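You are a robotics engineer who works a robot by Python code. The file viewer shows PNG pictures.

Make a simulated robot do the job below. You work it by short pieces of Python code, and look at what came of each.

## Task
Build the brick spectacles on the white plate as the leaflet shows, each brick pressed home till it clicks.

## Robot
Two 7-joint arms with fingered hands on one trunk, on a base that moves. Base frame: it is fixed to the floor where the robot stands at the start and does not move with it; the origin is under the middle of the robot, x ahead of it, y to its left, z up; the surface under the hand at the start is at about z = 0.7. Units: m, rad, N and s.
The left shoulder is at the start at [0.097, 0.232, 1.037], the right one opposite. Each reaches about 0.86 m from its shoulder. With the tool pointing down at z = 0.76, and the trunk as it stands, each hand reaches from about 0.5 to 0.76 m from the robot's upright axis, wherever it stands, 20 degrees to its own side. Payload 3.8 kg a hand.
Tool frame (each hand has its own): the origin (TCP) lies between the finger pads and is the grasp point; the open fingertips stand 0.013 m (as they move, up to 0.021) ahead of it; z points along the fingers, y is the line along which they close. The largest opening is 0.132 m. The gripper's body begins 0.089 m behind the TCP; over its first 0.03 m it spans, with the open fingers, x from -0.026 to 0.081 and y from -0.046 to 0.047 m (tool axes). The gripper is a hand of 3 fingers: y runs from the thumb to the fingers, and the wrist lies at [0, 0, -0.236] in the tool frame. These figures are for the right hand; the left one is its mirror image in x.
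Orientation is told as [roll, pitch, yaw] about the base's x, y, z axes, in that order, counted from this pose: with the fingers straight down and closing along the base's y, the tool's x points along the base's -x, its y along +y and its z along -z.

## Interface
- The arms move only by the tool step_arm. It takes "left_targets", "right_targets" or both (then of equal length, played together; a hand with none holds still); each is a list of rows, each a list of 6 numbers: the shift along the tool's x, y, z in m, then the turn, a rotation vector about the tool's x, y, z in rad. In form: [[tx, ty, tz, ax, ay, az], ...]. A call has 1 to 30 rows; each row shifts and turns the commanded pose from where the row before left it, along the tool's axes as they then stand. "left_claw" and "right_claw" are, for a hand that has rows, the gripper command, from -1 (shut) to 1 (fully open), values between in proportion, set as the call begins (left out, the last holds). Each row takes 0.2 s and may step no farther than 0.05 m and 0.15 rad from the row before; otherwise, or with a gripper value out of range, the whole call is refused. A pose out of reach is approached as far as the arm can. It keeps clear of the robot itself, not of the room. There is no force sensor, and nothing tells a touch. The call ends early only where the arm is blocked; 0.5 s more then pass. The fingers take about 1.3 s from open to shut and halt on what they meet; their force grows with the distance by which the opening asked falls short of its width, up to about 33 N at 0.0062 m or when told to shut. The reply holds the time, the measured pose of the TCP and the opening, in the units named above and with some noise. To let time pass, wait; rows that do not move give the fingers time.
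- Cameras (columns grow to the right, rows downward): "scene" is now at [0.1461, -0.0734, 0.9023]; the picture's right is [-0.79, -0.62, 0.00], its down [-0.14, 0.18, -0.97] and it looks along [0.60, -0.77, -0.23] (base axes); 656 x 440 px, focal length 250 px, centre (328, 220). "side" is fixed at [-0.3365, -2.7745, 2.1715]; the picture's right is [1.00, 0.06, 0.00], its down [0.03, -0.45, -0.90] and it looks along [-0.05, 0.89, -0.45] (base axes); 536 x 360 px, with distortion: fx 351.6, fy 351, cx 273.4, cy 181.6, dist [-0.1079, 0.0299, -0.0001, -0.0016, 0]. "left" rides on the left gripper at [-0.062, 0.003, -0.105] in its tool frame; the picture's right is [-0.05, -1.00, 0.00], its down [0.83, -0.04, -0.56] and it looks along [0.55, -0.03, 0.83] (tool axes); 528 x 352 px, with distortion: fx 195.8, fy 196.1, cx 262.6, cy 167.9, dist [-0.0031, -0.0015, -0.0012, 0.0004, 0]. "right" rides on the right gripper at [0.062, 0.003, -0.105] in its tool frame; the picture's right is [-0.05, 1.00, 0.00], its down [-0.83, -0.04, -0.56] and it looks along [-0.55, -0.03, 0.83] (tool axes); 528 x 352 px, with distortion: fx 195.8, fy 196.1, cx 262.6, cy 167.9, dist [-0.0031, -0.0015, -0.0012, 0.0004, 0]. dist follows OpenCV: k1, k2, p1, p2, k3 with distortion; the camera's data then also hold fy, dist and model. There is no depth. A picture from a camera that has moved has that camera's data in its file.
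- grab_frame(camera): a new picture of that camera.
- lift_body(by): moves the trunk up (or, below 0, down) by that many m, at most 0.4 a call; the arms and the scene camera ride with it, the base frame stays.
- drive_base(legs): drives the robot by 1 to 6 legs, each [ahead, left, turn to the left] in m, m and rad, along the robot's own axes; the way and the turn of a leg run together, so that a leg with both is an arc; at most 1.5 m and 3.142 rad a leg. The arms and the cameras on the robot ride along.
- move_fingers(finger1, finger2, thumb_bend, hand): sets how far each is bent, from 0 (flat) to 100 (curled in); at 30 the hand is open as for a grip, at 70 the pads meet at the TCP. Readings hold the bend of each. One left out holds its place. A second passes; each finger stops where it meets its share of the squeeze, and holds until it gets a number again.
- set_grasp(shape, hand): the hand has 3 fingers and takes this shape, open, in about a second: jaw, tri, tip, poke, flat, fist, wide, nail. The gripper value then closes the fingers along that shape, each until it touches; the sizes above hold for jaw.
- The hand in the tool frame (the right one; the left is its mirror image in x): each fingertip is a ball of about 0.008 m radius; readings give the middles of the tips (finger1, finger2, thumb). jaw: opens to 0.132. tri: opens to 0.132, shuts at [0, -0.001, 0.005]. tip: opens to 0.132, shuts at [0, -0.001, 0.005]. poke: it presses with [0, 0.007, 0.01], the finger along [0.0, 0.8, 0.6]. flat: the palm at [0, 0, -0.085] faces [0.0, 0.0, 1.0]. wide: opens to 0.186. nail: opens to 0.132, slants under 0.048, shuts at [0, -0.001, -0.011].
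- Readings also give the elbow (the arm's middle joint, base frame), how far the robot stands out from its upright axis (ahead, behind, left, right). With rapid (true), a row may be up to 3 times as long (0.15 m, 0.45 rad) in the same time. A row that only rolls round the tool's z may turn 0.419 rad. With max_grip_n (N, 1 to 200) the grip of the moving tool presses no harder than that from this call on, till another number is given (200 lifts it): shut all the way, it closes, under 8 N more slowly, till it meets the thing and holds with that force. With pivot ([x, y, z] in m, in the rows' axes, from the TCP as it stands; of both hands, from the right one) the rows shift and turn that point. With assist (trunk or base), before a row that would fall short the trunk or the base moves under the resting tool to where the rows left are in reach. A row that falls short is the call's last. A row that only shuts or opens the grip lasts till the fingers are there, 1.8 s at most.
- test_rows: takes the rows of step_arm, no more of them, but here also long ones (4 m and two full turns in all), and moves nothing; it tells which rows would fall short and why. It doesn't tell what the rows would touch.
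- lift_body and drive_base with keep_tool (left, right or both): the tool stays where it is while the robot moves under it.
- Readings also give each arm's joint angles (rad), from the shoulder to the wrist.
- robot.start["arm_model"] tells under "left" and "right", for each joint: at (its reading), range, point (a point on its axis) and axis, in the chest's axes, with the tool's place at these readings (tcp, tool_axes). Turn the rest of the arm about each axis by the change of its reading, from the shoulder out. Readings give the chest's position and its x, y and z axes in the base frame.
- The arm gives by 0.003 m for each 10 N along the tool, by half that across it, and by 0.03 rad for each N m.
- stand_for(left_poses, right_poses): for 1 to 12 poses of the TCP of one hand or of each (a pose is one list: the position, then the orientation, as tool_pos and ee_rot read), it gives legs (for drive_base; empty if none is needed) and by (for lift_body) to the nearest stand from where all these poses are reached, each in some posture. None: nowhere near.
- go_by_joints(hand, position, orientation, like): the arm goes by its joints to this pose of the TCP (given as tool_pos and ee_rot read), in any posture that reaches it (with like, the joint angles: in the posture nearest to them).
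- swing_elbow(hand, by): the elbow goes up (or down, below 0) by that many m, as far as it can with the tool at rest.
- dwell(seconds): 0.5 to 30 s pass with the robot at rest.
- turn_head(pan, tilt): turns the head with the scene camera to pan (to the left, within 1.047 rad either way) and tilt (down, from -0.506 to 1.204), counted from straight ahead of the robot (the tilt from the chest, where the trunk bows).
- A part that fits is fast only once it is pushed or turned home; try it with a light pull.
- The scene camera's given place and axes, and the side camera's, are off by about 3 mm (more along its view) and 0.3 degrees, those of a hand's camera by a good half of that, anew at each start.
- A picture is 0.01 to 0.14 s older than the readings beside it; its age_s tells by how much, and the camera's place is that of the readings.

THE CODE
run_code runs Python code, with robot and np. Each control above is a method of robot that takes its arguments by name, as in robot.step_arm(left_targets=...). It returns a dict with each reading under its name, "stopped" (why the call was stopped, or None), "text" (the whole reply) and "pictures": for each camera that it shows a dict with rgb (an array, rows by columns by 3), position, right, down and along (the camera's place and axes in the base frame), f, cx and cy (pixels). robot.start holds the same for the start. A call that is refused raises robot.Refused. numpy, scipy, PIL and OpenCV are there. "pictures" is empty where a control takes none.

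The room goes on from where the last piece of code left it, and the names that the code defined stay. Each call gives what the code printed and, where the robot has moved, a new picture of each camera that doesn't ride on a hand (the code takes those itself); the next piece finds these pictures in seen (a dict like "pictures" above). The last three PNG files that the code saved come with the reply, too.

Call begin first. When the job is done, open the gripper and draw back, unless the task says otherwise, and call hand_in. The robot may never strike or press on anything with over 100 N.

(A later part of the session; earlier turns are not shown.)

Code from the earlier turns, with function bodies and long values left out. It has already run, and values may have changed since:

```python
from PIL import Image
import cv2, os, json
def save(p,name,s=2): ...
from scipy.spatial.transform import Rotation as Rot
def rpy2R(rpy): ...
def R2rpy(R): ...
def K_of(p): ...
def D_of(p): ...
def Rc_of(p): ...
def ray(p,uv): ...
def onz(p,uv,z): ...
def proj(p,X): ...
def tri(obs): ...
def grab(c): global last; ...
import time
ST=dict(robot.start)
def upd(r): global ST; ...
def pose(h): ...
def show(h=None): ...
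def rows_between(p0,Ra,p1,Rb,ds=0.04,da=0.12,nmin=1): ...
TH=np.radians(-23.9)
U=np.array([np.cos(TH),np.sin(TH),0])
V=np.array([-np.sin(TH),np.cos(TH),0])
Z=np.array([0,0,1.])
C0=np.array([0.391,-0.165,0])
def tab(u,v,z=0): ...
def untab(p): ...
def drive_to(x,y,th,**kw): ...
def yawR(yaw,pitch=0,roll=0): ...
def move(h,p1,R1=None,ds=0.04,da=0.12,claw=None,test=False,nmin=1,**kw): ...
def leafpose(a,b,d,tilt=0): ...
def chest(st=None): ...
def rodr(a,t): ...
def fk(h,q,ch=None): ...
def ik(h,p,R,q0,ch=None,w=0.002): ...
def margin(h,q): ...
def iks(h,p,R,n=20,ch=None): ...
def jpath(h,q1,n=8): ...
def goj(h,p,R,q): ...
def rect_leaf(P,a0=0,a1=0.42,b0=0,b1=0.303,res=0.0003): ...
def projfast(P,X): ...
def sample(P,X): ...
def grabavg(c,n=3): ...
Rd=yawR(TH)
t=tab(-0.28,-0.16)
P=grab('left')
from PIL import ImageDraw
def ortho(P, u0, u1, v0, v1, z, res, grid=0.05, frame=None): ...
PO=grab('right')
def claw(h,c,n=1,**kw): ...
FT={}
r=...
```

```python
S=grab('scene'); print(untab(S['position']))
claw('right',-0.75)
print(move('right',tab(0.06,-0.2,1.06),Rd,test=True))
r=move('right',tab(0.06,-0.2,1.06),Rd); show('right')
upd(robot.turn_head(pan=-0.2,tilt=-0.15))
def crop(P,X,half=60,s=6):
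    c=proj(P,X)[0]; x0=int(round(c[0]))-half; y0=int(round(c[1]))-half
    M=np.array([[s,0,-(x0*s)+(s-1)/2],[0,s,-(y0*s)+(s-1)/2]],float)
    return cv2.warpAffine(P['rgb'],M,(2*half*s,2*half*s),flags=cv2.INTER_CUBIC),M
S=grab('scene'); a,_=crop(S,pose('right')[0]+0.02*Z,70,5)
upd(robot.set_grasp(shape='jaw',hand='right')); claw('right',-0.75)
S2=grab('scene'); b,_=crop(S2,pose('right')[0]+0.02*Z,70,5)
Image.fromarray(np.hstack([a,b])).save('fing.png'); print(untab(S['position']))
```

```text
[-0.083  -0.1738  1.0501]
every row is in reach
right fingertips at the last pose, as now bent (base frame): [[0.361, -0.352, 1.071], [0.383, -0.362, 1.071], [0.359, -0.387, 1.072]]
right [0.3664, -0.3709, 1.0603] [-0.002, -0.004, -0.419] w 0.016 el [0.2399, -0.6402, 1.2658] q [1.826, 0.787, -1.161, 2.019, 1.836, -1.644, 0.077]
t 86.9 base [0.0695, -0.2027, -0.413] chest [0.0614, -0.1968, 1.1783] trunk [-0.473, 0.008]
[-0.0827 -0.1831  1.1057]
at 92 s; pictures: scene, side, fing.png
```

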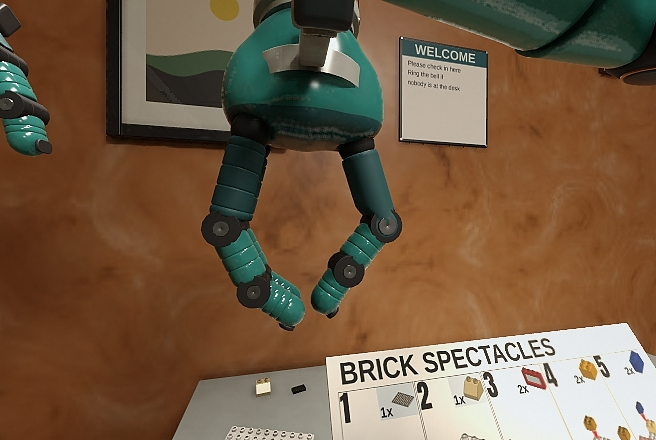

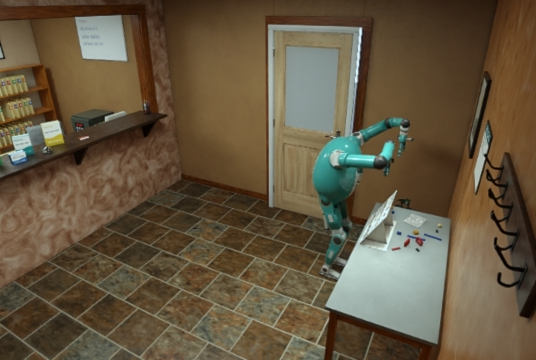

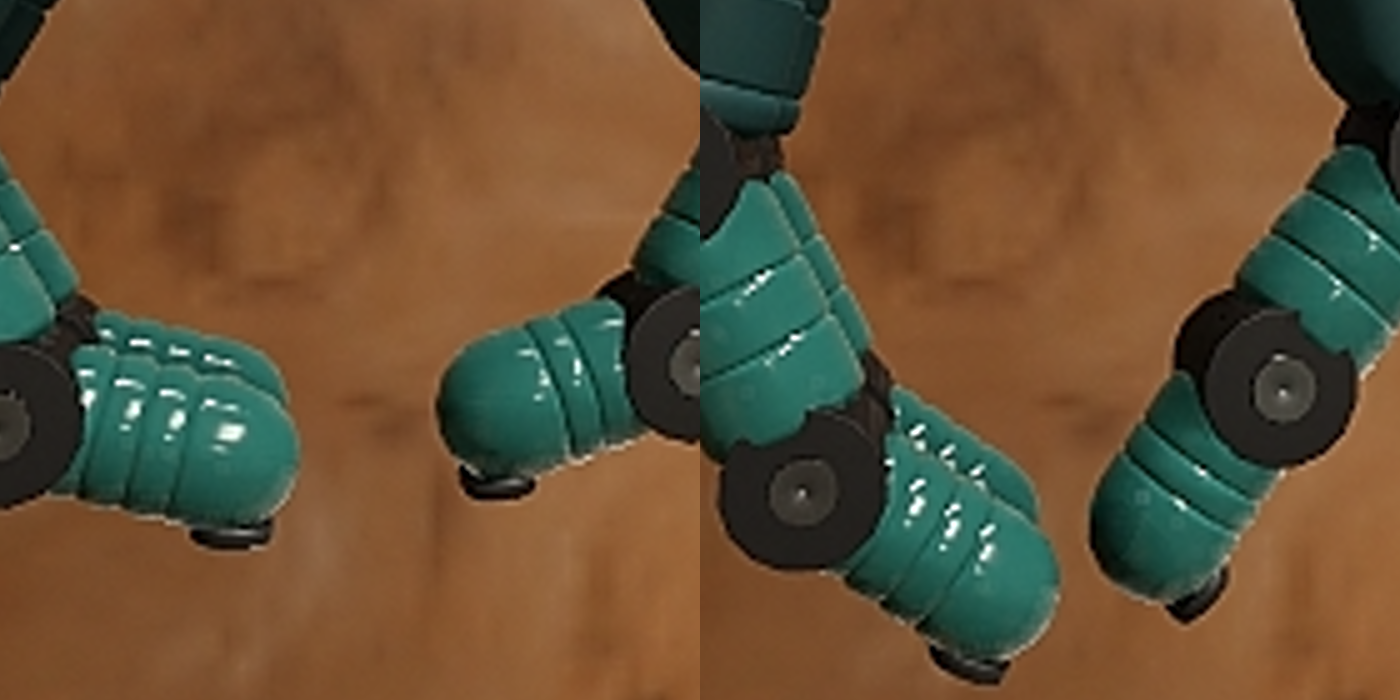

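```python
print(ST['right_width'],ST['right_bend'],ST['right_fingertips'])
upd(robot.dwell(seconds=1.0))
print(ST['right_width'],ST['right_bend'],ST['right_fingertips'])
S2=grab('scene'); b,_=crop(S2,pose('right')[0]+0.02*Z,70,5)
Image.fromarray(b).save('fing.png')
```

```text
0.0161 [69.0, 69.0, 65.0] [[0.0123, 0.0109, 0.0028], [-0.0124, 0.0109, 0.0031], [0.0006, -0.0129, 0.0016]]
0.0174 [65.0, 65.0, 64.0] [[0.0117, 0.0161, 0.0057], [-0.0125, 0.0162, 0.0056], [0.0009, -0.017, 0.0041]]
at 93 s; pictures: scene, side, fing.png
```

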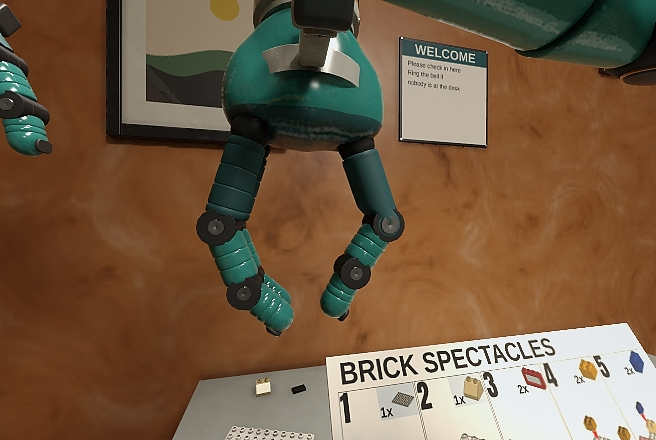

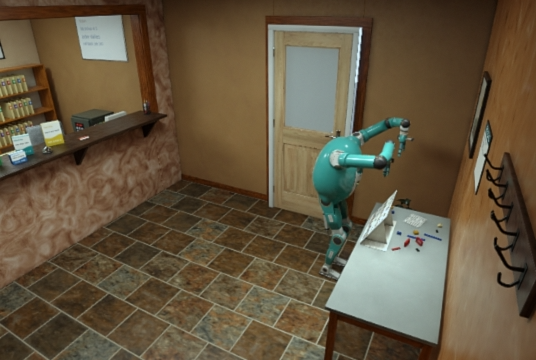

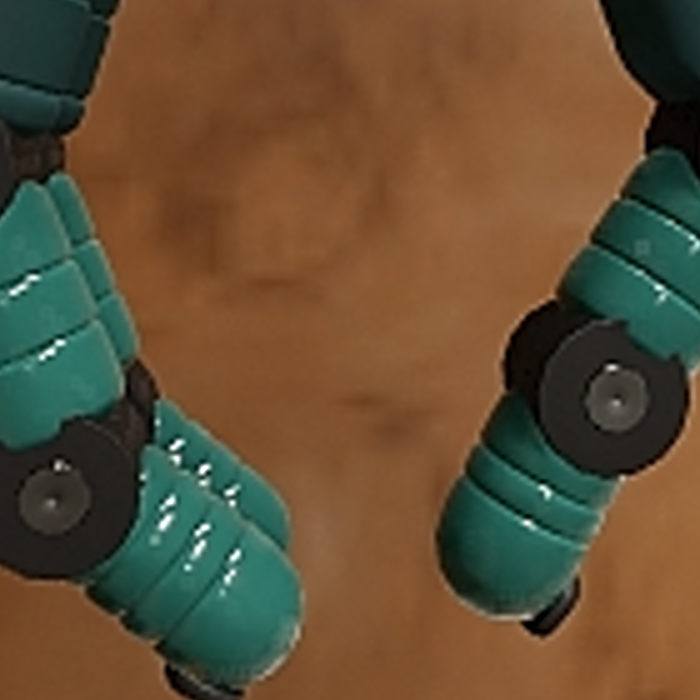

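```python
# leaflet as a solid prism in table coordinates
POLY=np.array([(0.016,0.70),(0.169,0.970),(0.212,0.70)])
def d_leaf(X):
    X=np.atleast_2d(X); T=np.c_[(X-C0)@U,(X-C0)@V,X[:,2]]
    q=T[:,[0,2]]; ds=[]; ins=np.ones(len(q),bool)
    for i in range(3):
        a,b=POLY[i],POLY[(i+1)%3]; e=b-a; t=np.clip((q-a)@e/(e@e),0,1)
        ds.append(np.linalg.norm(q-a-t[:,None]*e,axis=1)); ins&=(e[0]*(q[:,1]-a[1])-e[1]*(q[:,0]-a[0]))<0
    d2=np.min(ds,0); d2[ins]=0
    dv=np.maximum(0,np.maximum(T[:,1]+0.234,-0.658-T[:,1]))
    return np.hypot(d2,dv)
def clear(h,q,ch=None):
    p,R,pts=fk(h,q,ch); s=np.linspace(0,1,15)[:,None]; sx=1 if h=='right' else -1
    parts={'upper':(pts[1]+(pts[3]-pts[1])*s,0.06),'fore':(pts[3]+(pts[5]-pts[3])*s,0.048),'hand':(pts[5]+(p-0.09*R[:,2]-pts[5])*s,0.048),
           'cam':(np.array([p+R@[sx*0.07,0,-0.115]]),0.028),'fing':(np.array([p+R@[0,y,z] for y in(-0.045,0.045) for z in(-0.04,-0.0)]),0.025)}
    out={}
    for k,(X,r_) in parts.items():
        out[k]=round(float(min(d_leaf(X).min(),(0.60-(X-C0)@U).min())-r_),3)
    return out
def chest_at(u,v,th,lift):
    # lift: 0 = as at start, 0.15 = upright (interpolated from two readings)
    s=lift/0.15; x=0.0504+(-0.0128-0.0504)*s; z=1.0256+0.152*s; a=0.54+(0.16-0.54)*s
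    Rz=Rot.from_euler('z',th).as_matrix(); return tab(u,v)+Rz@[x,0,z],Rz@Rot.from_euler('y',a).as_matrix()
def report(h,p,R,ch=None,n=12):
    seen_=[]
    for q in iks(h,p,R,n,ch):
        el=untab(fk(h,q,ch)[2][3]); print('  ',np.round(q,2),'m',round(margin(h,q),2),'el',np.round(el,2),clear(h,q,ch))
for lift in [0.0,0.07]:
    ch=chest_at(-0.2,-0.1,TH,lift)
    for nm,p,y in [('plate',tab(0.3,-0.16,0.725),-0.32),('slope',tab(0.52,-0.158,0.715),0.08)]:
        print(lift,nm); report('right',p,yawR(TH+y),ch,8)
```

```text
0.0 plate
   [ 1.63  0.73 -0.99  1.74  1.27 -1.73  0.03] m 0.28 el [ 0.19 -0.43  0.92] {'upper': -0.06, 'fore': -0.037, 'hand': 0.08, 'cam': 0.077, 'fing': 0.058}
   [ 2.61  0.61 -2.39  1.73 -0.93  0.69  2.99] m 0.01 el [ 0.19 -0.33  1.18] {'upper': 0.122, 'fore': 0.067, 'hand': 0.08, 'cam': 0.077, 'fing': 0.058}
0.0 slope
0.07 plate
   [ 1.36  0.58 -1.01  1.52  1.12 -1.62 -0.13] m 0.39 el [ 0.15 -0.42  0.96] {'upper': -0.045, 'fore': -0.048, 'hand': 0.08, 'cam': 0.077, 'fing': 0.058}
   [ 1.21  0.45 -0.74  1.51 -2.26  1.81  2.89] m 0.11 el [ 0.12 -0.39  0.91] {'upper': -0.049, 'fore': -0.048, 'hand': 0.08, 'cam': 0.077, 'fing': 0.058}
   [ 1.33  0.56 -0.96  1.52 -2.06  1.66  2.99] m 0.01 el [ 0.14 -0.41  0.95] {'upper': -0.047, 'fore': -0.048, 'hand': 0.08, 'cam': 0.077, 'fing': 0.058}
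0.07 slope
at 93 s; pictures: none, as the robot has not moved
```

```python
Ps=robot.start['pictures']['side']
img,M=crop(Ps,[0.1,0,0.7],90,6); im=Image.fromarray(img); d=ImageDraw.Draw(im)
def mp(M,uv): return uv@M[:,:2].T+M[:,2]
for x in [0,0.1,0.2,0.3]:
    pts=mp(M,proj(Ps,[[x,0,z] for z in np.linspace(0,1.3,14)])); d.line([tuple(p) for p in pts],fill=(255,255,0))
for z in [0,0.35,0.7,1.0]:
    pts=mp(M,proj(Ps,[[x,0,z] for x in np.linspace(-0.2,0.3,6)])); d.line([tuple(p) for p in pts],fill=(255,0,255))
im.save('side.png')
for lift in [0.0,0.05]:
    ch=chest_at(-0.18,-0.3,TH,lift)
    for nm,p,y in [('plate',tab(0.3,-0.16,0.725),-0.32+np.pi),('slope',tab(0.52,-0.158,0.715),0.08+np.pi)]:
        print(lift,nm); report('left',p,yawR(TH+y),ch,10)
```

```text
0.0 plate
   [ 2.17  1.08 -1.82  1.94 -1.51  1.12  2.54] m 0.47 el [0.2  0.09 1.09] {'upper': 0.222, 'fore': 0.1, 'hand': 0.08, 'cam': 0.077, 'fing': 0.058}
   [ 1.41  0.89 -0.78  1.93 -1.91  1.82  2.44] m 0.19 el [0.17 0.1  0.9 ] {'upper': 0.212, 'fore': 0.1, 'hand': 0.08, 'cam': 0.077, 'fing': 0.058}
   [ 1.4   0.88 -0.77  1.93  1.22 -1.83 -0.71] m 0.18 el [0.17 0.1  0.89] {'upper': 0.212, 'fore': 0.1, 'hand': 0.08, 'cam': 0.077, 'fing': 0.058}
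0.0 slope
   [ 2.08  0.51 -1.89  0.52 -1.05  1.3   2.04] m 0.49 el [ 0.24 -0.07  1.02] {'upper': 0.111, 'fore': 0.032, 'hand': 0.032, 'cam': 0.122, 'fing': 0.051}
   [ 1.87  0.48 -0.95  0.52 -1.94  1.54  2.06] m 0.46 el [ 0.24 -0.07  0.97] {'upper': 0.109, 'fore': 0.032, 'hand': 0.032, 'cam': 0.122, 'fing': 0.051}
   [ 1.95  0.03  1.33  0.52 -1.07 -1.57 -1.58] m 0.43 el [ 0.22 -0.16  0.96] {'upper': 0.028, 'fore': 0.032, 'hand': 0.032, 'cam': 0.122, 'fing': 0.051}
   [ 1.8   0.39 -0.5   0.51  0.76 -1.64 -1.15] m 0.36 el [ 0.23 -0.08  0.95] {'upper': 0.098, 'fore': 0.032, 'hand': 0.032, 'cam': 0.122, 'fing': 0.051}
   [ 1.81  0.14  0.57  0.51 -0.33 -1.7  -1.42] m 0.3 el [ 0.22 -0.13  0.94] {'upper': 0.053, 'fore': 0.032, 'hand': 0.032, 'cam': 0.122, 'fing': 0.051}
   [1.8  0.15 0.52 0.51 2.85 1.71 1.73] m 0.01 el [ 0.22 -0.13  0.94] {'upper': 0.055, 'fore': 0.032, 'hand': 0.032, 'cam': 0.122, 'fing': 0.051}
0.05 plate
   [ 2.    0.94 -1.9   1.79 -1.52  1.    2.48] m 0.52 el [0.19 0.07 1.12] {'upper': 0.238, 'fore': 0.1, 'hand': 0.08, 'cam': 0.077, 'fing': 0.058}
   [ 1.24  0.8  -0.84  1.78  1.12 -1.73 -0.81] m 0.28 el [0.14 0.09 0.93] {'upper': 0.229, 'fore': 0.1, 'hand': 0.08, 'cam': 0.077, 'fing': 0.058}
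   [ 1.23  0.78 -0.81  1.78 -2.04  1.74  2.33] m 0.26 el [0.14 0.09 0.92] {'upper': 0.228, 'fore': 0.1, 'hand': 0.08, 'cam': 0.077, 'fing': 0.058}
   [ 1.05  0.55 -0.49  1.77  0.83 -2.   -1.  ] m 0.01 el [0.11 0.04 0.86] {'upper': 0.201, 'fore': 0.095, 'hand': 0.08, 'cam': 0.077, 'fing': 0.058}
0.05 slope
at 93 s; pictures: side.png
```

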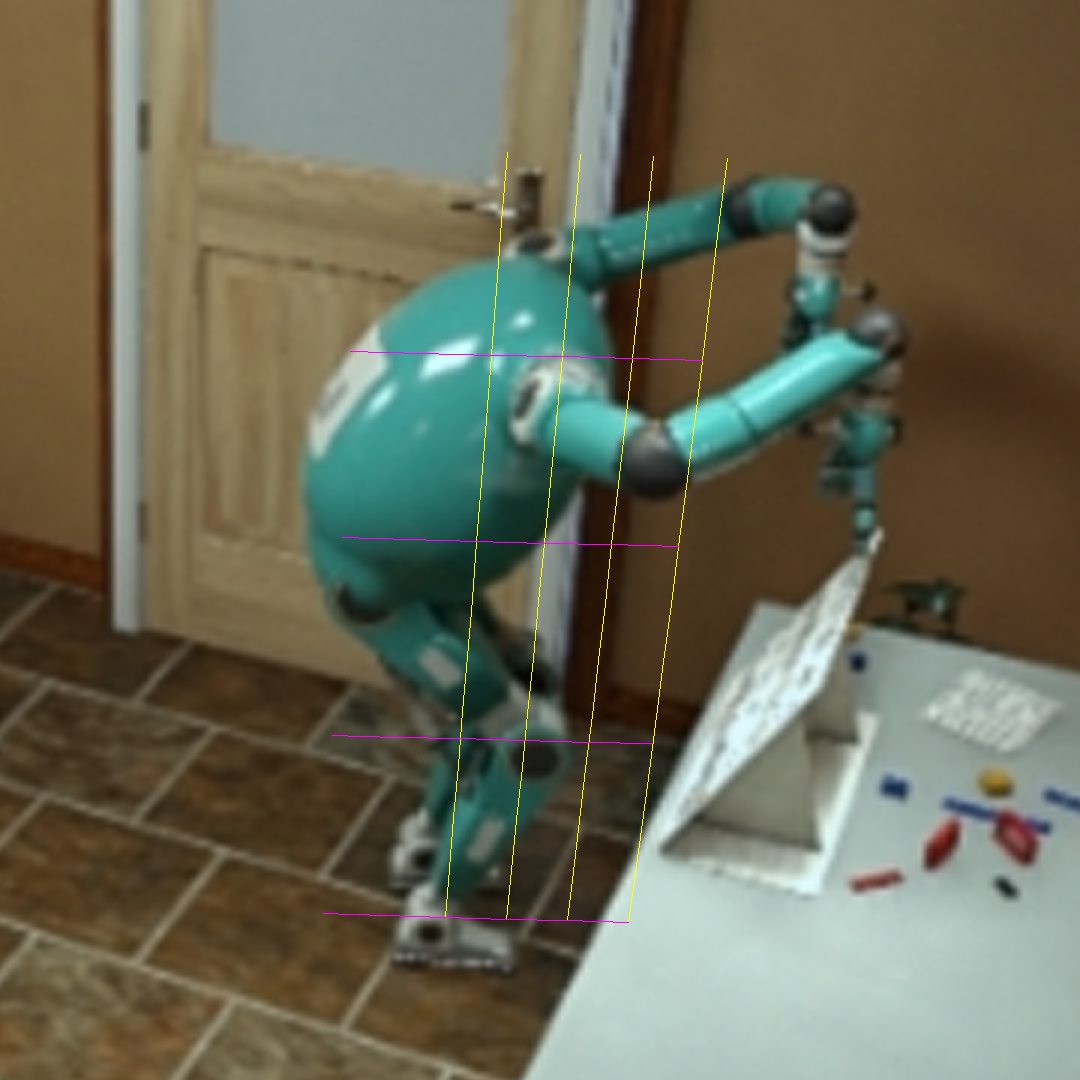

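```python
claw('right',0.0)
print(move('right',tab(-0.08,-0.62,1.15),Rd,test=True))
r=move('right',tab(-0.08,-0.62,1.15),Rd); show('right')
PSI=TH-0.32
def turn_to(h,yaw,p=None,via=None):
    # yaw path given explicitly (continuous), tool down
    p0,R=pose(h); y0=R2rpy(R)[2]
    return y0
pl=tab(0.15,0.0,1.12)
r=move('left',pl,yawR(PSI+np.pi/2)); show('left')
r=move('left',pl,yawR(PSI+np.pi)); show('left')
upd(robot.turn_head(pan=0.3,tilt=0.4))
```

```text
every row is in reach
right fingertips at the last pose, as now bent (base frame): [[0.071, -0.659, 1.146], [0.093, -0.668, 1.146], [0.049, -0.739, 1.147]]
right [0.0663, -0.6985, 1.1497] [0.004, -0.001, -0.418] w 0.0656 el [-0.2147, -0.6406, 1.3072] q [1.59, 2.368, -1.061, 2.185, 2.157, -1.773, -1.281]
t 96.5 base [0.0695, -0.2027, -0.413] chest [0.059, -0.197, 1.1783] trunk [-0.473, 0.008]
left [0.528, -0.2253, 1.1206] [0.002, 0.003, 0.834] w 0.1319 el [0.4887, 0.0667, 1.3116] q [1.951, 1.138, -1.325, 1.794, -1.173, 1.672, 0.787]
t 99.0 base [0.0695, -0.2027, -0.413] chest [0.0599, -0.1985, 1.1787] trunk [-0.473, 0.008]
left [0.5295, -0.226, 1.1205] [-0.003, 0.001, 2.402] w 0.1319 el [0.4775, 0.0691, 1.3391] q [2.058, 1.147, -1.491, 1.798, -1.124, 1.583, 2.32]
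t 102.2 base [0.0695, -0.2027, -0.413] chest [0.0597, -0.1975, 1.1792] trunk [-0.473, 0.008]
at 103 s; pictures: scene, side
```

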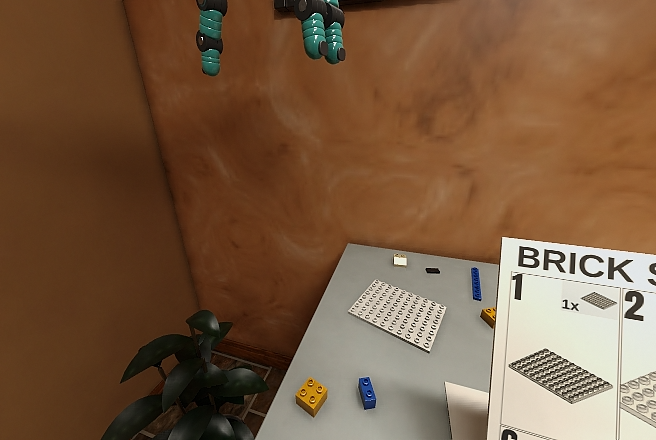

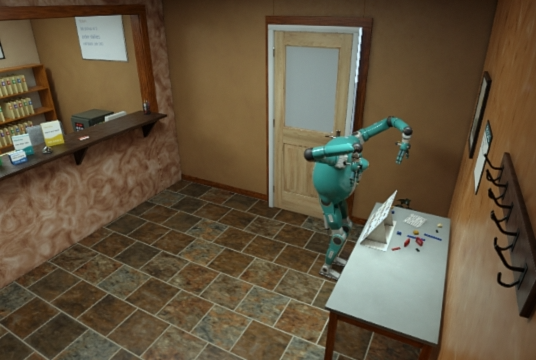

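```python
upd(robot.lift_body(by=-0.13)); show()
t=tab(-0.18,-0.25); t0=ST['t']
r=drive_to(t[0],t[1],TH); show(); print(untab(ST['robot x, y, heading'][:2]+[0]),ST['t']-t0)
for h in ['left','right']: print(untab(pose(h)[0]),clear(h,ST[h+'_joint angles']))
```

```text
left [0.5282, -0.2258, 0.9909] [0.0, 0.001, 2.402] w 0.1319 el [0.5553, 0.0551, 1.1309] q [2.096, 1.239, -0.963, 2.007, -1.182, 1.873, 2.594]
right [0.0709, -0.7012, 1.0171] [-0.003, 0.025, -0.419] w 0.0656 el [-0.1894, -0.6534, 1.1144] q [2.196, 2.562, -1.105, 2.257, 2.175, -2.009, -1.248]
t 105.7 base [0.0695, -0.2027, -0.413] chest [0.1136, -0.221, 1.0444] trunk [-0.343, 0.138]
left [0.5816, -0.3452, 0.9912] [0.0, -0.001, 2.402] w 0.1319 el [0.6093, -0.0645, 1.1278] q [2.096, 1.239, -0.963, 2.009, -1.182, 1.871, 2.592]
right [0.1245, -0.8206, 1.0167] [-0.002, 0.028, -0.419] w 0.0656 el [-0.135, -0.7706, 1.1187] q [2.19, 2.56, -1.107, 2.258, 2.173, -2.009, -1.246]
t 107.5 base [0.1217, -0.3221, -0.422] chest [0.1659, -0.3424, 1.0433] trunk [-0.345, 0.136]
[-0.1826 -0.2527  0.    ] 1.7999999999999972
[ 0.2473 -0.0875  0.9912] {'upper': 0.278, 'fore': 0.257, 'hand': 0.15, 'cam': 0.188, 'fing': 0.097}
[ 0.022  -0.7074  1.0167] {'upper': 0.204, 'fore': 0.271, 'hand': 0.157, 'cam': 0.246, 'fing': 0.126}
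at 107 s; pictures: scene, side
```

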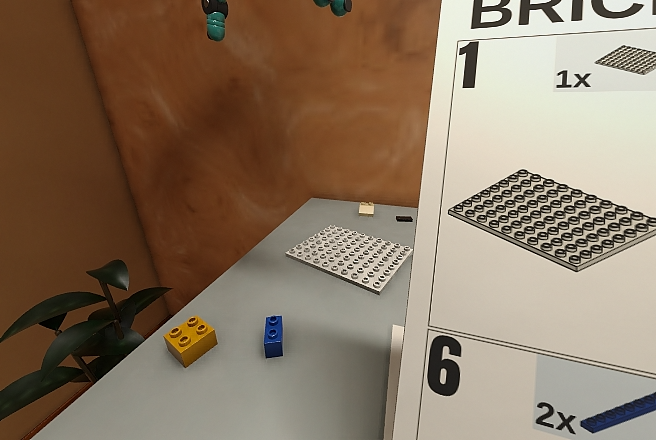

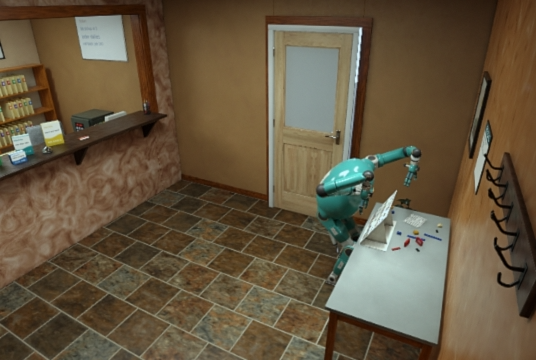

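```python
def predict(h,p1,R1,n=8):
    q=np.array(ST[h+'_joint angles']); p0,Ra=pose(h); rv=Rot.from_matrix(Ra.T@R1).as_rotvec(); worst={}; mm=9;ee=0
    for s in np.linspace(0,1,n+1)[1:]:
        q,e=ik(h,p0+(p1-p0)*s,Ra@Rot.from_rotvec(rv*s).as_matrix(),q); c=clear(h,q); mm=min(mm,margin(h,q)); ee=max(ee,e)
        for k in c: worst[k]=min(worst.get(k,9),c[k])
    return worst,mm,ee,q
def smove(h,p1,R1=None,minc=0.02,verbose=True,**kw):
    p1=np.array(p1,float); R1=pose(h)[1] if R1 is None else R1
    w,mm,ee,q=predict(h,p1,R1)
    if min(w.values())<minc or ee>0.02: raise RuntimeError(f'unsafe {w} {mm} {ee} {q}')
    r=move(h,p1,R1,**kw)
    p,R=pose(h); er=np.linalg.norm(p-p1); ea=np.linalg.norm(Rot.from_matrix(R.T@R1).as_rotvec())
    if verbose or er>0.003 or ea>0.02: print(h,'at',untab(p),'err mm',np.round((p-p1)*1000,1),'rad',round(ea,3),'q',np.round(ST[h+'_joint angles'],2),'clr',min(clear(h,ST[h+'_joint angles']).values()))
    return r
PC=tab(0.339,-0.163,0.708)
smove('left',tab(0.32,-0.13,0.9),yawR(PSI+np.pi))
smove('left',PC+0.07*Z-0.03*U,yawR(PSI+np.pi))
upd(robot.dwell(seconds=0.5))
P=grab('left'); save(P,'left.png',3)
```

```text
left at [ 0.3197 -0.1303  0.8978] err mm [-0.4 -0.1 -2.2] rad 0.008 q [ 2.04  1.06 -1.21  1.81 -1.4   1.67  2.48] clr 0.112
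left at [ 0.3092 -0.1631  0.7812] err mm [ 0.1 -0.2  3.2] rad 0.007 q [ 1.91  0.95 -1.35  1.85 -1.6   1.47  2.58] clr 0.074
at 110 s; pictures: scene, side, left.png
```

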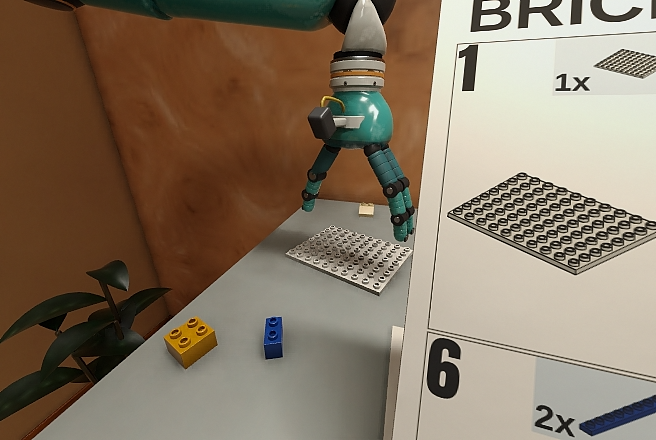

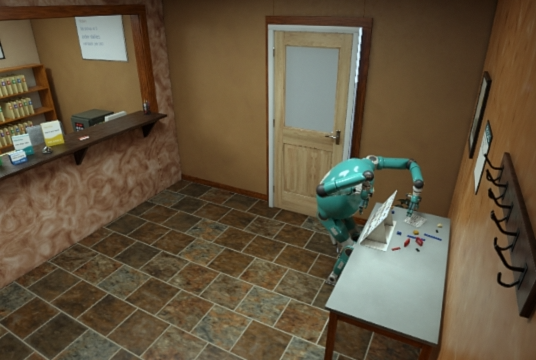

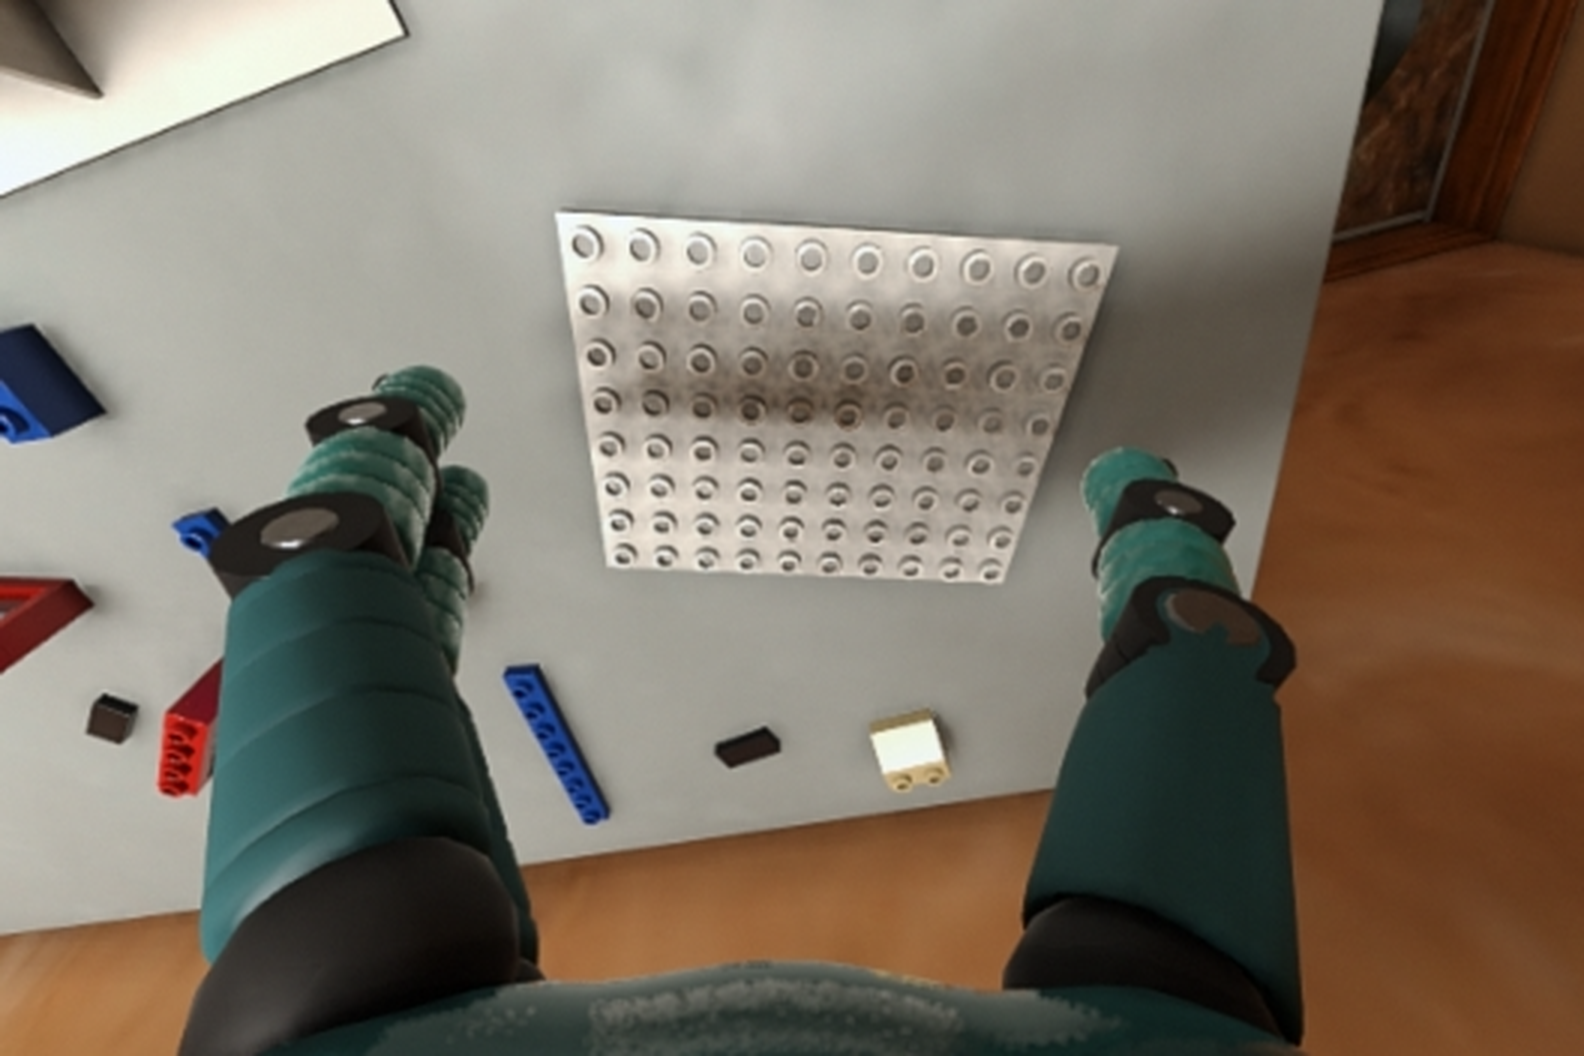

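```python
import pickle
CAM0={}
def readavg(h,n=3):
    ps=[];Rs=[];ft=[];ws=[]
    for i in range(n):
        upd(robot.dwell(seconds=0.5)); p,R=pose(h); ps.append(p); Rs.append(R); ft.append(ST[h+'_fingertips']); ws.append(ST[h+'_width'])
    return np.mean(ps,0),Rot.from_matrix(np.array(Rs)).mean().as_matrix(),np.mean(ft,0),np.mean(ws),np.array(ps)
def shot(h,n=3,pre=0.5):
    if pre: upd(robot.dwell(seconds=pre))
    ims=[];ps=[];Rs=[];ft=[];ws=[];cp=[];cR=[]
    for i in range(n):
        upd(robot.dwell(seconds=0.5)); p,R=pose(h); ps.append(p); Rs.append(R); ft.append(ST[h+'_fingertips']); ws.append(ST[h+'_width'])
        P=grab(h); ims.append(P['rgb'].astype(np.float32)); cp.append(P['position']); cR.append(Rc_of(P))
    P=dict(P); P['img']=np.mean(ims,0); P['rgb']=np.clip(P['img']+0.5,0,255).astype(np.uint8)
    P['tp']=np.mean(ps,0); P['tR']=Rot.from_matrix(np.array(Rs)).mean().as_matrix(); P['ft']=np.mean(ft,0); P['w']=np.mean(ws); P['ps']=np.array(ps)
    P['cps']=np.array(cp); P['cp']=np.mean(cp,0); P['cR']=Rot.from_matrix(np.array(cR)).mean().as_matrix(); P['hand']=h
    P['position']=P['cp']; P['right'],P['down'],P['along']=P['cR'].T
    return P
P=shot('left',6)
print(P['ps']*1000); print(P['cps']*1000)
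print(P['tR'].T@(P['cp']-P['tp'])); print(P['tR'].T@P['cR'])
CAL=[P]
a,_=crop(P,PC+0.03*np.array([-np.cos(PSI),-np.sin(PSI),0]),50,10); Image.fromarray(a).save('c.png')
try:
    import numba; print('numba')
except Exception as e: print(e)
print(os.cpu_count())
```

```text
[[ 607.9 -439.4  781.4]
 [ 607.8 -439.4  781.4]
 [ 607.8 -439.4  781.4]
 [ 607.8 -439.4  781.4]
 [ 607.8 -439.4  781.4]
 [ 607.8 -439.4  781.4]]
[[ 559.4 -399.8  886.7]
 [ 559.4 -399.9  886.6]
 [ 559.4 -399.9  886.6]
 [ 559.4 -399.9  886.6]
 [ 559.4 -399.9  886.6]
 [ 559.4 -399.9  886.6]]
[-0.0619  0.0028 -0.1055]
[[-0.0529  0.8301  0.5551]
 [-0.9986 -0.0441 -0.0291]
 [ 0.0003 -0.5558  0.8313]]
No module named 'numba'
2
at 114 s; pictures: scene, side, c.png
```

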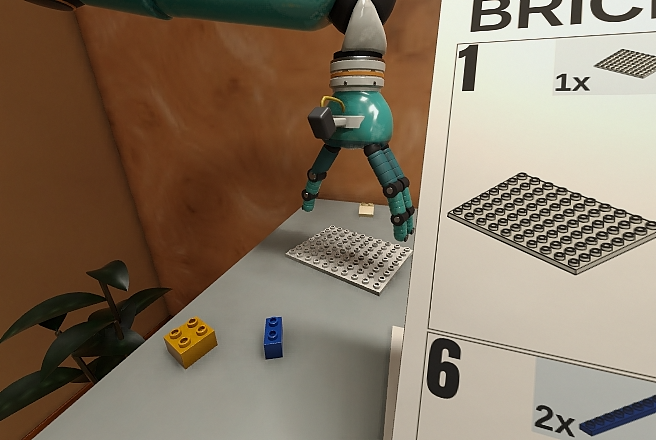

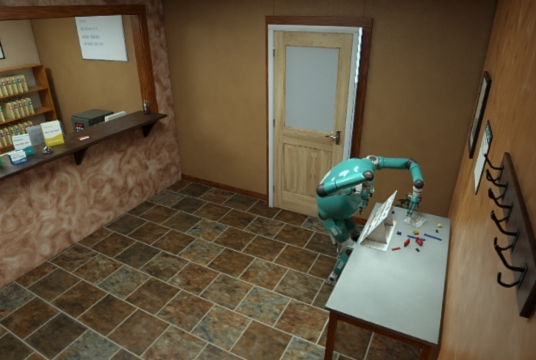

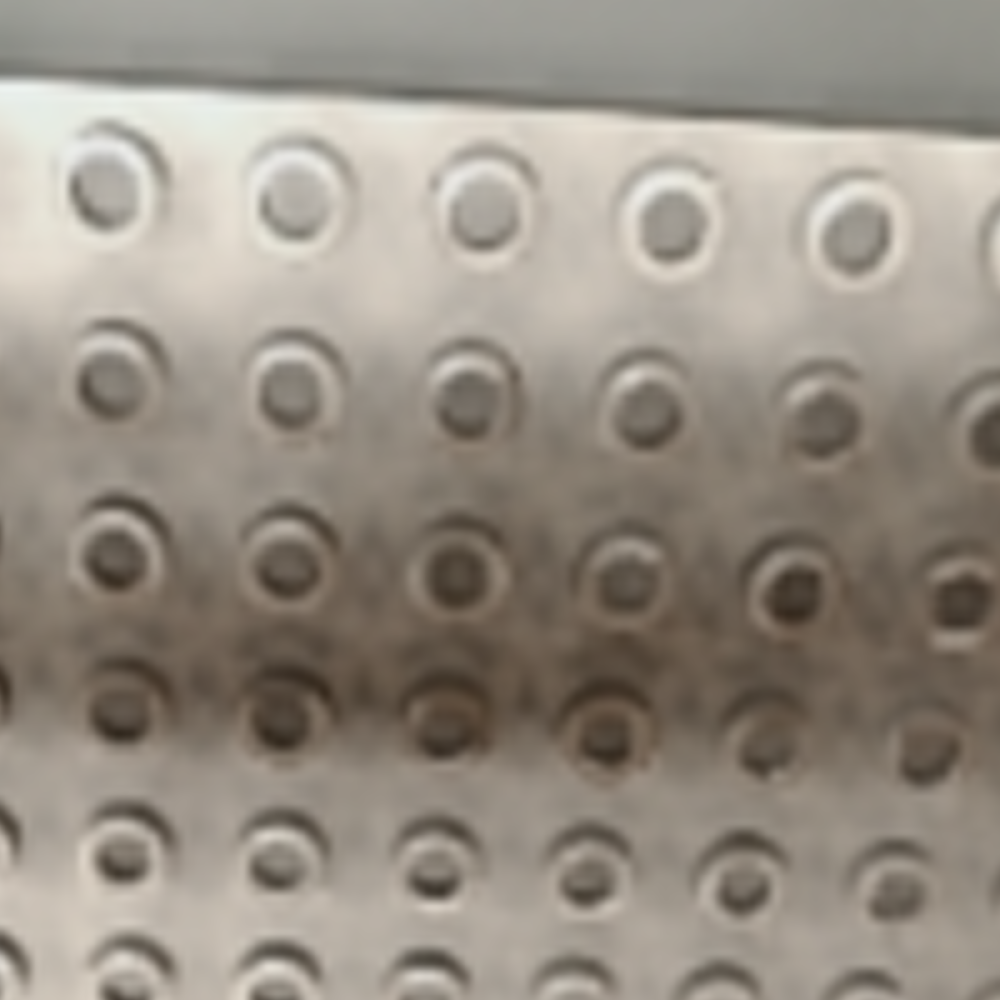

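```python
src=r'''
import numpy as np, cv2
from scipy.spatial.transform import Rotation as Rot
G=dict(p=0.016,hb=0.0192,hp=0.0064,ro=0.0048,ri=0.0031,hs=0.0035,hd=0.0030,gap=0.0001,lip=0.0034,sig=0.65)
def part(kind):
    p=G['p'];g=G['gap']
    nx,ny,h={'plate':(10,8,G['hp']),'slope':(2,2,G['hb']),'win':(4,1,2*G['hb']),'b22':(2,2,G['hb']),'b12':(2,1,G['hb']),
             'p18':(8,1,G['hp']),'p14':(4,1,G['hp']),'tile':(2,1,G['hp'])}[kind]
    a,b=nx*p/2-g,ny*p/2-g
    N=[(1,0,0),(-1,0,0),(0,1,0),(0,-1,0),(0,0,1),(0,0,-1)]; D=[a,a,b,b,h,0]
    st=[((i-(nx-1)/2)*p,(j-(ny-1)/2)*p) for i in range(nx) for j in range(ny)]
    if kind=='tile': st=[]
    if kind=='slope':
        st=[s for s in st if s[1]>0]
        n=np.array([0,-(h-G['lip']),b]);n/=np.linalg.norm(n); N.append(tuple(n)); D.append(n[2]*h)
    return dict(kind=kind,N=np.array(N,float),D=np.array(D),studs=st,h=h,a=a,b=b)
NL=18
class View:
    def __init__(s,P,cp,cR,roi,ss=4):
        s.cp=np.array(cp);s.cR=np.array(cR);s.ss=ss
        H,W=P['rgb'].shape[:2]
        x0,y0,x1,y1=[int(round(v)) for v in roi]; x0=max(x0,0);y0=max(y0,0);x1=min(x1,W);y1=min(y1,H); s.roi=(x0,y0,x1,y1)
        s.K=np.array([[P['f'],0,P['cx']],[0,P.get('fy',P['f']),P['cy']],[0,0,1.]]); s.Dd=np.array(P.get('dist',np.zeros(5)),float)
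        xs=x0-0.5+(np.arange((x1-x0)*ss)+0.5)/ss; ys=y0-0.5+(np.arange((y1-y0)*ss)+0.5)/ss
        X,Y=np.meshgrid(xs,ys)
        # shear the samples so that near-axis edges get finer steps
        ii,jj=np.meshgrid(np.arange(len(xs))%ss,np.arange(len(ys))%ss); X=X+(jj-(ss-1)/2)/ss/ss; Y=Y-(ii-(ss-1)/2)/ss/ss
        xd=(X-s.K[0,2])/s.K[0,0]; yd=(Y-s.K[1,2])/s.K[1,1]; x,y=xd.copy(),yd.copy(); k1,k2,p1,p2,_=s.Dd
        for it in range(3):
            r2=x*x+y*y; d=1+k1*r2+k2*r2*r2
            x,y=(xd-2*p1*x*y-p2*(r2+2*x*x))/d,(yd-p1*(r2+2*y*y)-2*p2*x*y)/d
        s.d=np.stack([x,y,np.ones_like(x)],-1).astype(np.float32)
        s.img=np.asarray(P.get('img',P['rgb']),np.float32)[y0:y1,x0:x1]
        s.mask=np.ones(s.img.shape[:2],np.float32)
    def px(s,Xc):
        z=np.maximum(Xc[...,2],1e-3); return np.stack([s.K[0,0]*Xc[...,0]/z+s.K[0,2],s.K[1,1]*Xc[...,1]/z+s.K[1,2]],-1)
    def sl(s,Xc,m=1.5):
        uv=s.px(Xc); x0,y0,x1,y1=s.roi; lo=(uv.min(0)-m-[x0,y0]+.5)*s.ss; hi=(uv.max(0)+m-[x0,y0]+.5)*s.ss
        a=np.clip(lo,0,None).astype(int); b=np.clip(hi,0,[s.d.shape[1],s.d.shape[0]]).astype(int)
        if (b<=a).any(): return None
        return (slice(a[1],b[1]),slice(a[0],b[0]))
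    def cast(s,items,zb=None,lab=None):
        # items: (index, part, R, t) in the world
        zb=np.full(s.d.shape[:2],9.,np.float32) if zb is None else zb.copy(); lab=np.zeros(s.d.shape[:2],np.int16) if lab is None else lab.copy()
        cube=np.array([[i,j,k] for i in(-1,1) for j in(-1,1) for k in(0,1)],float)
        for k,pt,R,t in items:
            Rc=s.cR.T@R; tc=s.cR.T@(t-s.cp); o=(-Rc.T@tc).astype(np.float32); L0=1+k*NL; Rf=Rc.astype(np.float32)
            sl=s.sl((cube*[pt['a'],pt['b'],pt['h']])@Rc.T+tc)
            if sl is not None:
                d=s.d[sl]; tin=np.zeros(d.shape[:2],np.float32); tout=np.full(d.shape[:2],9,np.float32); f=np.zeros(d.shape[:2],np.int16)
                for i,(n,D) in enumerate(zip(pt['N'],pt['D'])):
                    nc=(Rc@n).astype(np.float32); dn=d[...,0]*nc[0]+d[...,1]*nc[1]+nc[2]; dn[np.abs(dn)<1e-7]=1e-7; tt=np.float32(D-n@o)/dn
                    m=(dn<0)&(tt>tin); tin[m]=tt[m]; f[m]=i; np.minimum(tout,np.where(dn>0,tt,9),out=tout)
                m=(tin<tout)&(tin<zb[sl])&(tin>0)
                if pt['kind']=='win':
                    X=o+(d@Rf)*tin[...,None]; w=((f==2)|(f==3))&(np.abs(X[...,0])<pt['a']-G.get('wx',0.005))&(X[...,2]>G.get('wz0',0.006))&(X[...,2]<pt['h']-G.get('wz1',0.006))
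                    f[w]=17
                zb[sl][m]=tin[m]; lab[sl][m]=L0+f[m]
            h=pt['h'];ro,ri,hs,hd=G['ro'],G['ri'],G['hs'],G['hd']
            for (sx,sy) in pt['studs']:
                sl=s.sl((cube*[ro,ro,hs]+[sx,sy,h])@Rc.T+tc)
                if sl is None: continue
                d=s.d[sl]@Rf; ox,oy,oz=o[0]-sx,o[1]-sy,o[2]-h; dx,dy,dz=d[...,0],d[...,1],d[...,2]
                dz=np.where(np.abs(dz)<1e-6,-1e-6,dz)
                tt=(hs-oz)/dz; x=ox+dx*tt; y=oy+dy*tt; r2=x*x+y*y
                A=dx*dx+dy*dy+1e-12; B=ox*dx+oy*dy; C=ox*ox+oy*oy
                di=B*B-A*(C-ro*ro); tw=(-B-np.sqrt(np.maximum(di,0)))/A; zw=oz+dz*tw
                top=(r2<ro*ro)&(tt>0); wall=(~top)&(di>0)&(zw>0)&(zw<hs)&(tw>0)
                ti=(-B+np.sqrt(np.maximum(B*B-A*(C-ri*ri),0)))/A; zi=oz+dz*ti
                side=(ox*dy-oy*dx)/np.sqrt(A)
                f=np.where(wall,8+np.digitize(side/ro,[-0.45,0.45]),np.where(r2>ri*ri,7,np.where(zi>hs-hd,11+np.digitize(side/ri,[0.0]),13)))
                tz=np.where(wall,tw,tt); m=(top|wall)&(tz<zb[sl]); zb[sl][m]=tz[m]; lab[sl][m]=(L0+f)[m]
        return zb,lab
    def cover(s,lab,labels):
        out=np.zeros(s.img.shape[:2]+(len(labels),),np.float32); H,W=s.img.shape[:2]
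        lut=np.full(max(int(lab.max()),max(labels))+1,len(labels),np.int64); lut[labels]=np.arange(len(labels))
        if not hasattr(s,'pix'): s.pix=((np.arange(H*s.ss)//s.ss)[:,None]*W+(np.arange(W*s.ss)//s.ss)[None,:]).astype(np.int64)
        n=len(labels)+1; c=np.bincount((s.pix*n+lut[lab]).ravel(),minlength=H*W*n).reshape(H,W,n)[...,:-1].astype(np.float32)/s.ss**2
        return cv2.GaussianBlur(c,(5,5),G['sig']).reshape(H,W,-1)
    def capsule_mask(s,caps,grow=2):
        d=s.d[s.ss//2::s.ss,s.ss//2::s.ss]; d=d/np.linalg.norm(d,axis=-1,keepdims=True); m=np.zeros(d.shape[:2],bool)
        for a,b,r in caps:
            for t in np.linspace(0,1,8):
                c=s.cR.T@(a+(b-a)*t-s.cp); m|=((d@c)>0)&((c@c-(d@c)**2)<r*r)
        s.mask[cv2.dilate(m.astype(np.uint8),np.ones((2*grow+1,)*2,np.uint8))>0]=0
def lin(v,render,x,steps,ps=12,want=None):
    # one linearisation: returns H,g,cost,pred ; photometry is solved per patch
    lab=render(v,x); labels=[int(l) for l in np.unique(lab)]; A=v.cover(lab,labels); dA=[]
    for i,st in enumerate(steps):
        e=np.zeros(len(x)); e[i]=st; dA.append((v.cover(render(v,x+e),labels)-v.cover(render(v,x-e),labels))/(2*st))
    n=len(steps); H=np.zeros((n,n)); g=np.zeros(n); cost=0; cnt=0; Hh,W=v.img.shape[:2]; pred=np.zeros_like(v.img); pw=np.zeros((Hh,W,1),np.float32)
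    dAs=np.stack(dA,-1) if n else None; act=np.abs(dAs).sum((2,3))>0 if n else (A.max(-1)<0.98)
    yy,xx=np.mgrid[0:ps,0:ps]; win=(np.hanning(ps+2)[1:-1][:,None]*np.hanning(ps+2)[1:-1][None,:]); gx=(xx-ps/2)/ps; gy=(yy-ps/2)/ps
    gs=[]
    for y0 in range(0,Hh-ps+1,ps//2):
        for x0 in range(0,W-ps+1,ps//2):
            sl=(slice(y0,y0+ps),slice(x0,x0+ps)); w=win*v.mask[sl]
            if (act[sl]*w).sum()<1 or w.sum()<0.25*win.sum(): continue
            a=A[sl].reshape(ps*ps,-1); w=w.ravel(); keep=np.nonzero(w@a>0.02)[0]; a=a[:,keep]; y=v.img[sl].reshape(-1,3)
            B=np.c_[a,gx.ravel(),gy.ravel()]; mu=(w@y)/w.sum(); yc=y-mu; lam=np.diag([0.01]*len(keep)+[0.3,0.3]); w2=w
            for it in range(2):
                Bw=B*w2[:,None]; Mi=np.linalg.inv(Bw.T@B+lam); c=Mi@(Bw.T@yc); r=yc-B@c; e2=(r*r).mean(1)
                if it==0: w2=w/(1+e2/100.)
            s2=(w2@e2)/w2.sum(); wp=1/(s2+9.)
            cost+=np.log(s2+4)*w.sum(); cnt+=w.sum()
            pred[sl]+=((B@c+mu)*w[:,None]).reshape(ps,ps,3); pw[sl]+=w.reshape(ps,ps,1)
            if n:
                J=np.einsum('pkn,kc->pcn',dAs[sl].reshape(ps*ps,-1,n)[:,keep],c[:len(keep)]).reshape(ps*ps,-1)
                J=(J-B@(Mi@(Bw.T@J))).reshape(-1,n); ww=np.repeat(w2,3)*wp
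                H+=J.T@(J*ww[:,None]); gi=J.T@(ww*r.ravel()); g+=gi; gs.append(gi)
    pred=np.where(pw>0,pred/np.maximum(pw,1e-6),v.img*0.5)
    return H,g,cost/max(cnt,1e-9),pred,lab,np.array(gs)
def fit(views,render,x0,steps,prior=None,iters=6,verbose=False,gain=1.0):
    x=np.array(x0,float); steps=np.array(steps,float); Pm=np.zeros((len(x),)*2) if prior is None else np.diag(1/np.array(prior,float)**2)
    for it in range(iters):
        H=0;g=0;cs=[];outs=[];GS=[]
        for v in views:
            Hi,gi,c,pred,lab,gs=lin(v,render,x,steps); H=H+Hi/30; g=g+gi/30; cs.append(round(c,3)); outs.append((pred,lab)); GS+=list(gs/30)
        Hh=H+Pm+np.diag(1e-3/steps**2); dx=gain*np.linalg.solve(Hh,g-Pm@(x-x0)); k=np.max(np.abs(dx)/steps)
        if k>8: dx*=8/k
        x=x+dx
        if verbose: print(it,cs,np.round(x,3))
        if k<0.08: break
    Ci=np.linalg.inv(Hh); GS=np.array(GS); sd=np.sqrt(np.diag(Ci@(4*GS.T@GS)@Ci))
    return x,sd,cs,outs
def overlay(v,lab,s=6,pred=None):
    im=cv2.resize(np.clip(v.img,0,255).astype(np.uint8),None,fx=s,fy=s,interpolation=cv2.INTER_CUBIC); raw=im.copy()
    L=cv2.resize(lab.astype(np.float32),(im.shape[1],im.shape[0]),interpolation=cv2.INTER_NEAREST_EXACT).astype(int)
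    f=(L-1)%NL; L=np.where((L>0)&(f>=8)&(f<=10),L-f+8,np.where((L>0)&(f>=11)&(f<=13),L-f+11,L))
    e=(L!=np.roll(L,1,0))|(L!=np.roll(L,1,1)); mk=cv2.resize(v.mask,(im.shape[1],im.shape[0]),interpolation=cv2.INTER_NEAREST)>0
    im[e&mk]=(0.4*im[e&mk]+0.6*np.array([0,255,0])).astype(np.uint8); im[e&~mk]=(0.7*im[e&~mk]+0.3*np.array([255,0,255])).astype(np.uint8)
    out=[raw,im]
    if pred is not None: out.append(cv2.resize(np.clip(pred,0,255).astype(np.uint8),None,fx=s,fy=s,interpolation=cv2.INTER_CUBIC))
    return out
'''
open('vis.py','w').write(src); exec(src,globals())
def Rz(a): return Rot.from_euler('z',a).as_matrix()
def perturb(R,t,x,c=None):
    # x: mm (3), deg (3) in the part's own axes
    x=np.r_[x,np.zeros(6-len(x))]; return R@Rot.from_rotvec(np.radians(x[3:6])).as_matrix(), t+R@x[:3]*1e-3
def corners(pt,R,t,m=0):
    cube=np.array([[i,j,k] for i in(-1,1) for j in(-1,1) for k in(0,1)],float)
    return (cube*[pt['a']+m,pt['b']+m,pt['h']+G['hs']])@R.T+t
def mkview(P,X,m=8,ss=4):
    uv=proj(P,X); return View(P,P['position'],Rc_of(P),np.r_[uv.min(0)-m,uv.max(0)+m],ss)
# plate corners (top face) picked in the picture
cs=onz(P,np.array([(1119,246),(556,211),(608,567),(1003,583)])/3-1/3,0.7064); print(cs,[np.linalg.norm(cs[i]-cs[i-1]) for i in range(4)])
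ex=(cs[1]-cs[0])+(cs[2]-cs[3]); PLR=Rz(np.arctan2(ex[1],ex[0])); PLt=cs.mean(0)-0.0064*Z; print(PLt,np.degrees(np.arctan2(ex[1],ex[0])))
pl=part('plate'); v=mkview(P,corners(pl,PLR,PLt),ss=3)
t0=time.time()
x,sd,cs_,outs=fit([v],lambda v,x:v.cast([(0,pl,*perturb(PLR,PLt,x))])[1],np.zeros(6),[0.3,0.3,0.6,0.4,0.4,0.25],verbose=True,iters=8)
print(sd,time.time()-t0)
o=overlay(v,outs[0][1],7,outs[0][0]); Image.fromarray(o[1]).save('o.png'); Image.fromarray(o[2]).save('p.png')
```

```text
[[ 0.6445 -0.347   0.7064]
 [ 0.5376 -0.4648  0.7064]
 [ 0.6322 -0.5512  0.7064]
 [ 0.7392 -0.4326  0.7064]] [np.float64(0.12771077560345548), np.float64(0.1591199789873624), np.float64(0.12816035845320423), np.float64(0.15967550784099402)]
[ 0.6384 -0.4489  0.7   ] -132.13369837375444
0 [np.float64(3.311)] [ 0.146 -0.074 -0.022  0.075 -0.087 -0.046]
1 [np.float64(3.236)] [ 0.204 -0.095 -0.025  0.107 -0.134 -0.066]
2 [np.float64(3.223)] [ 0.234 -0.103 -0.024  0.112 -0.154 -0.073]
3 [np.float64(3.217)] [ 0.247 -0.108 -0.019  0.114 -0.166 -0.076]
[0.0152 0.0221 0.0433 0.0354 0.0322 0.0156] 6.711751699447632
at 114 s; pictures: o.png, p.png
```

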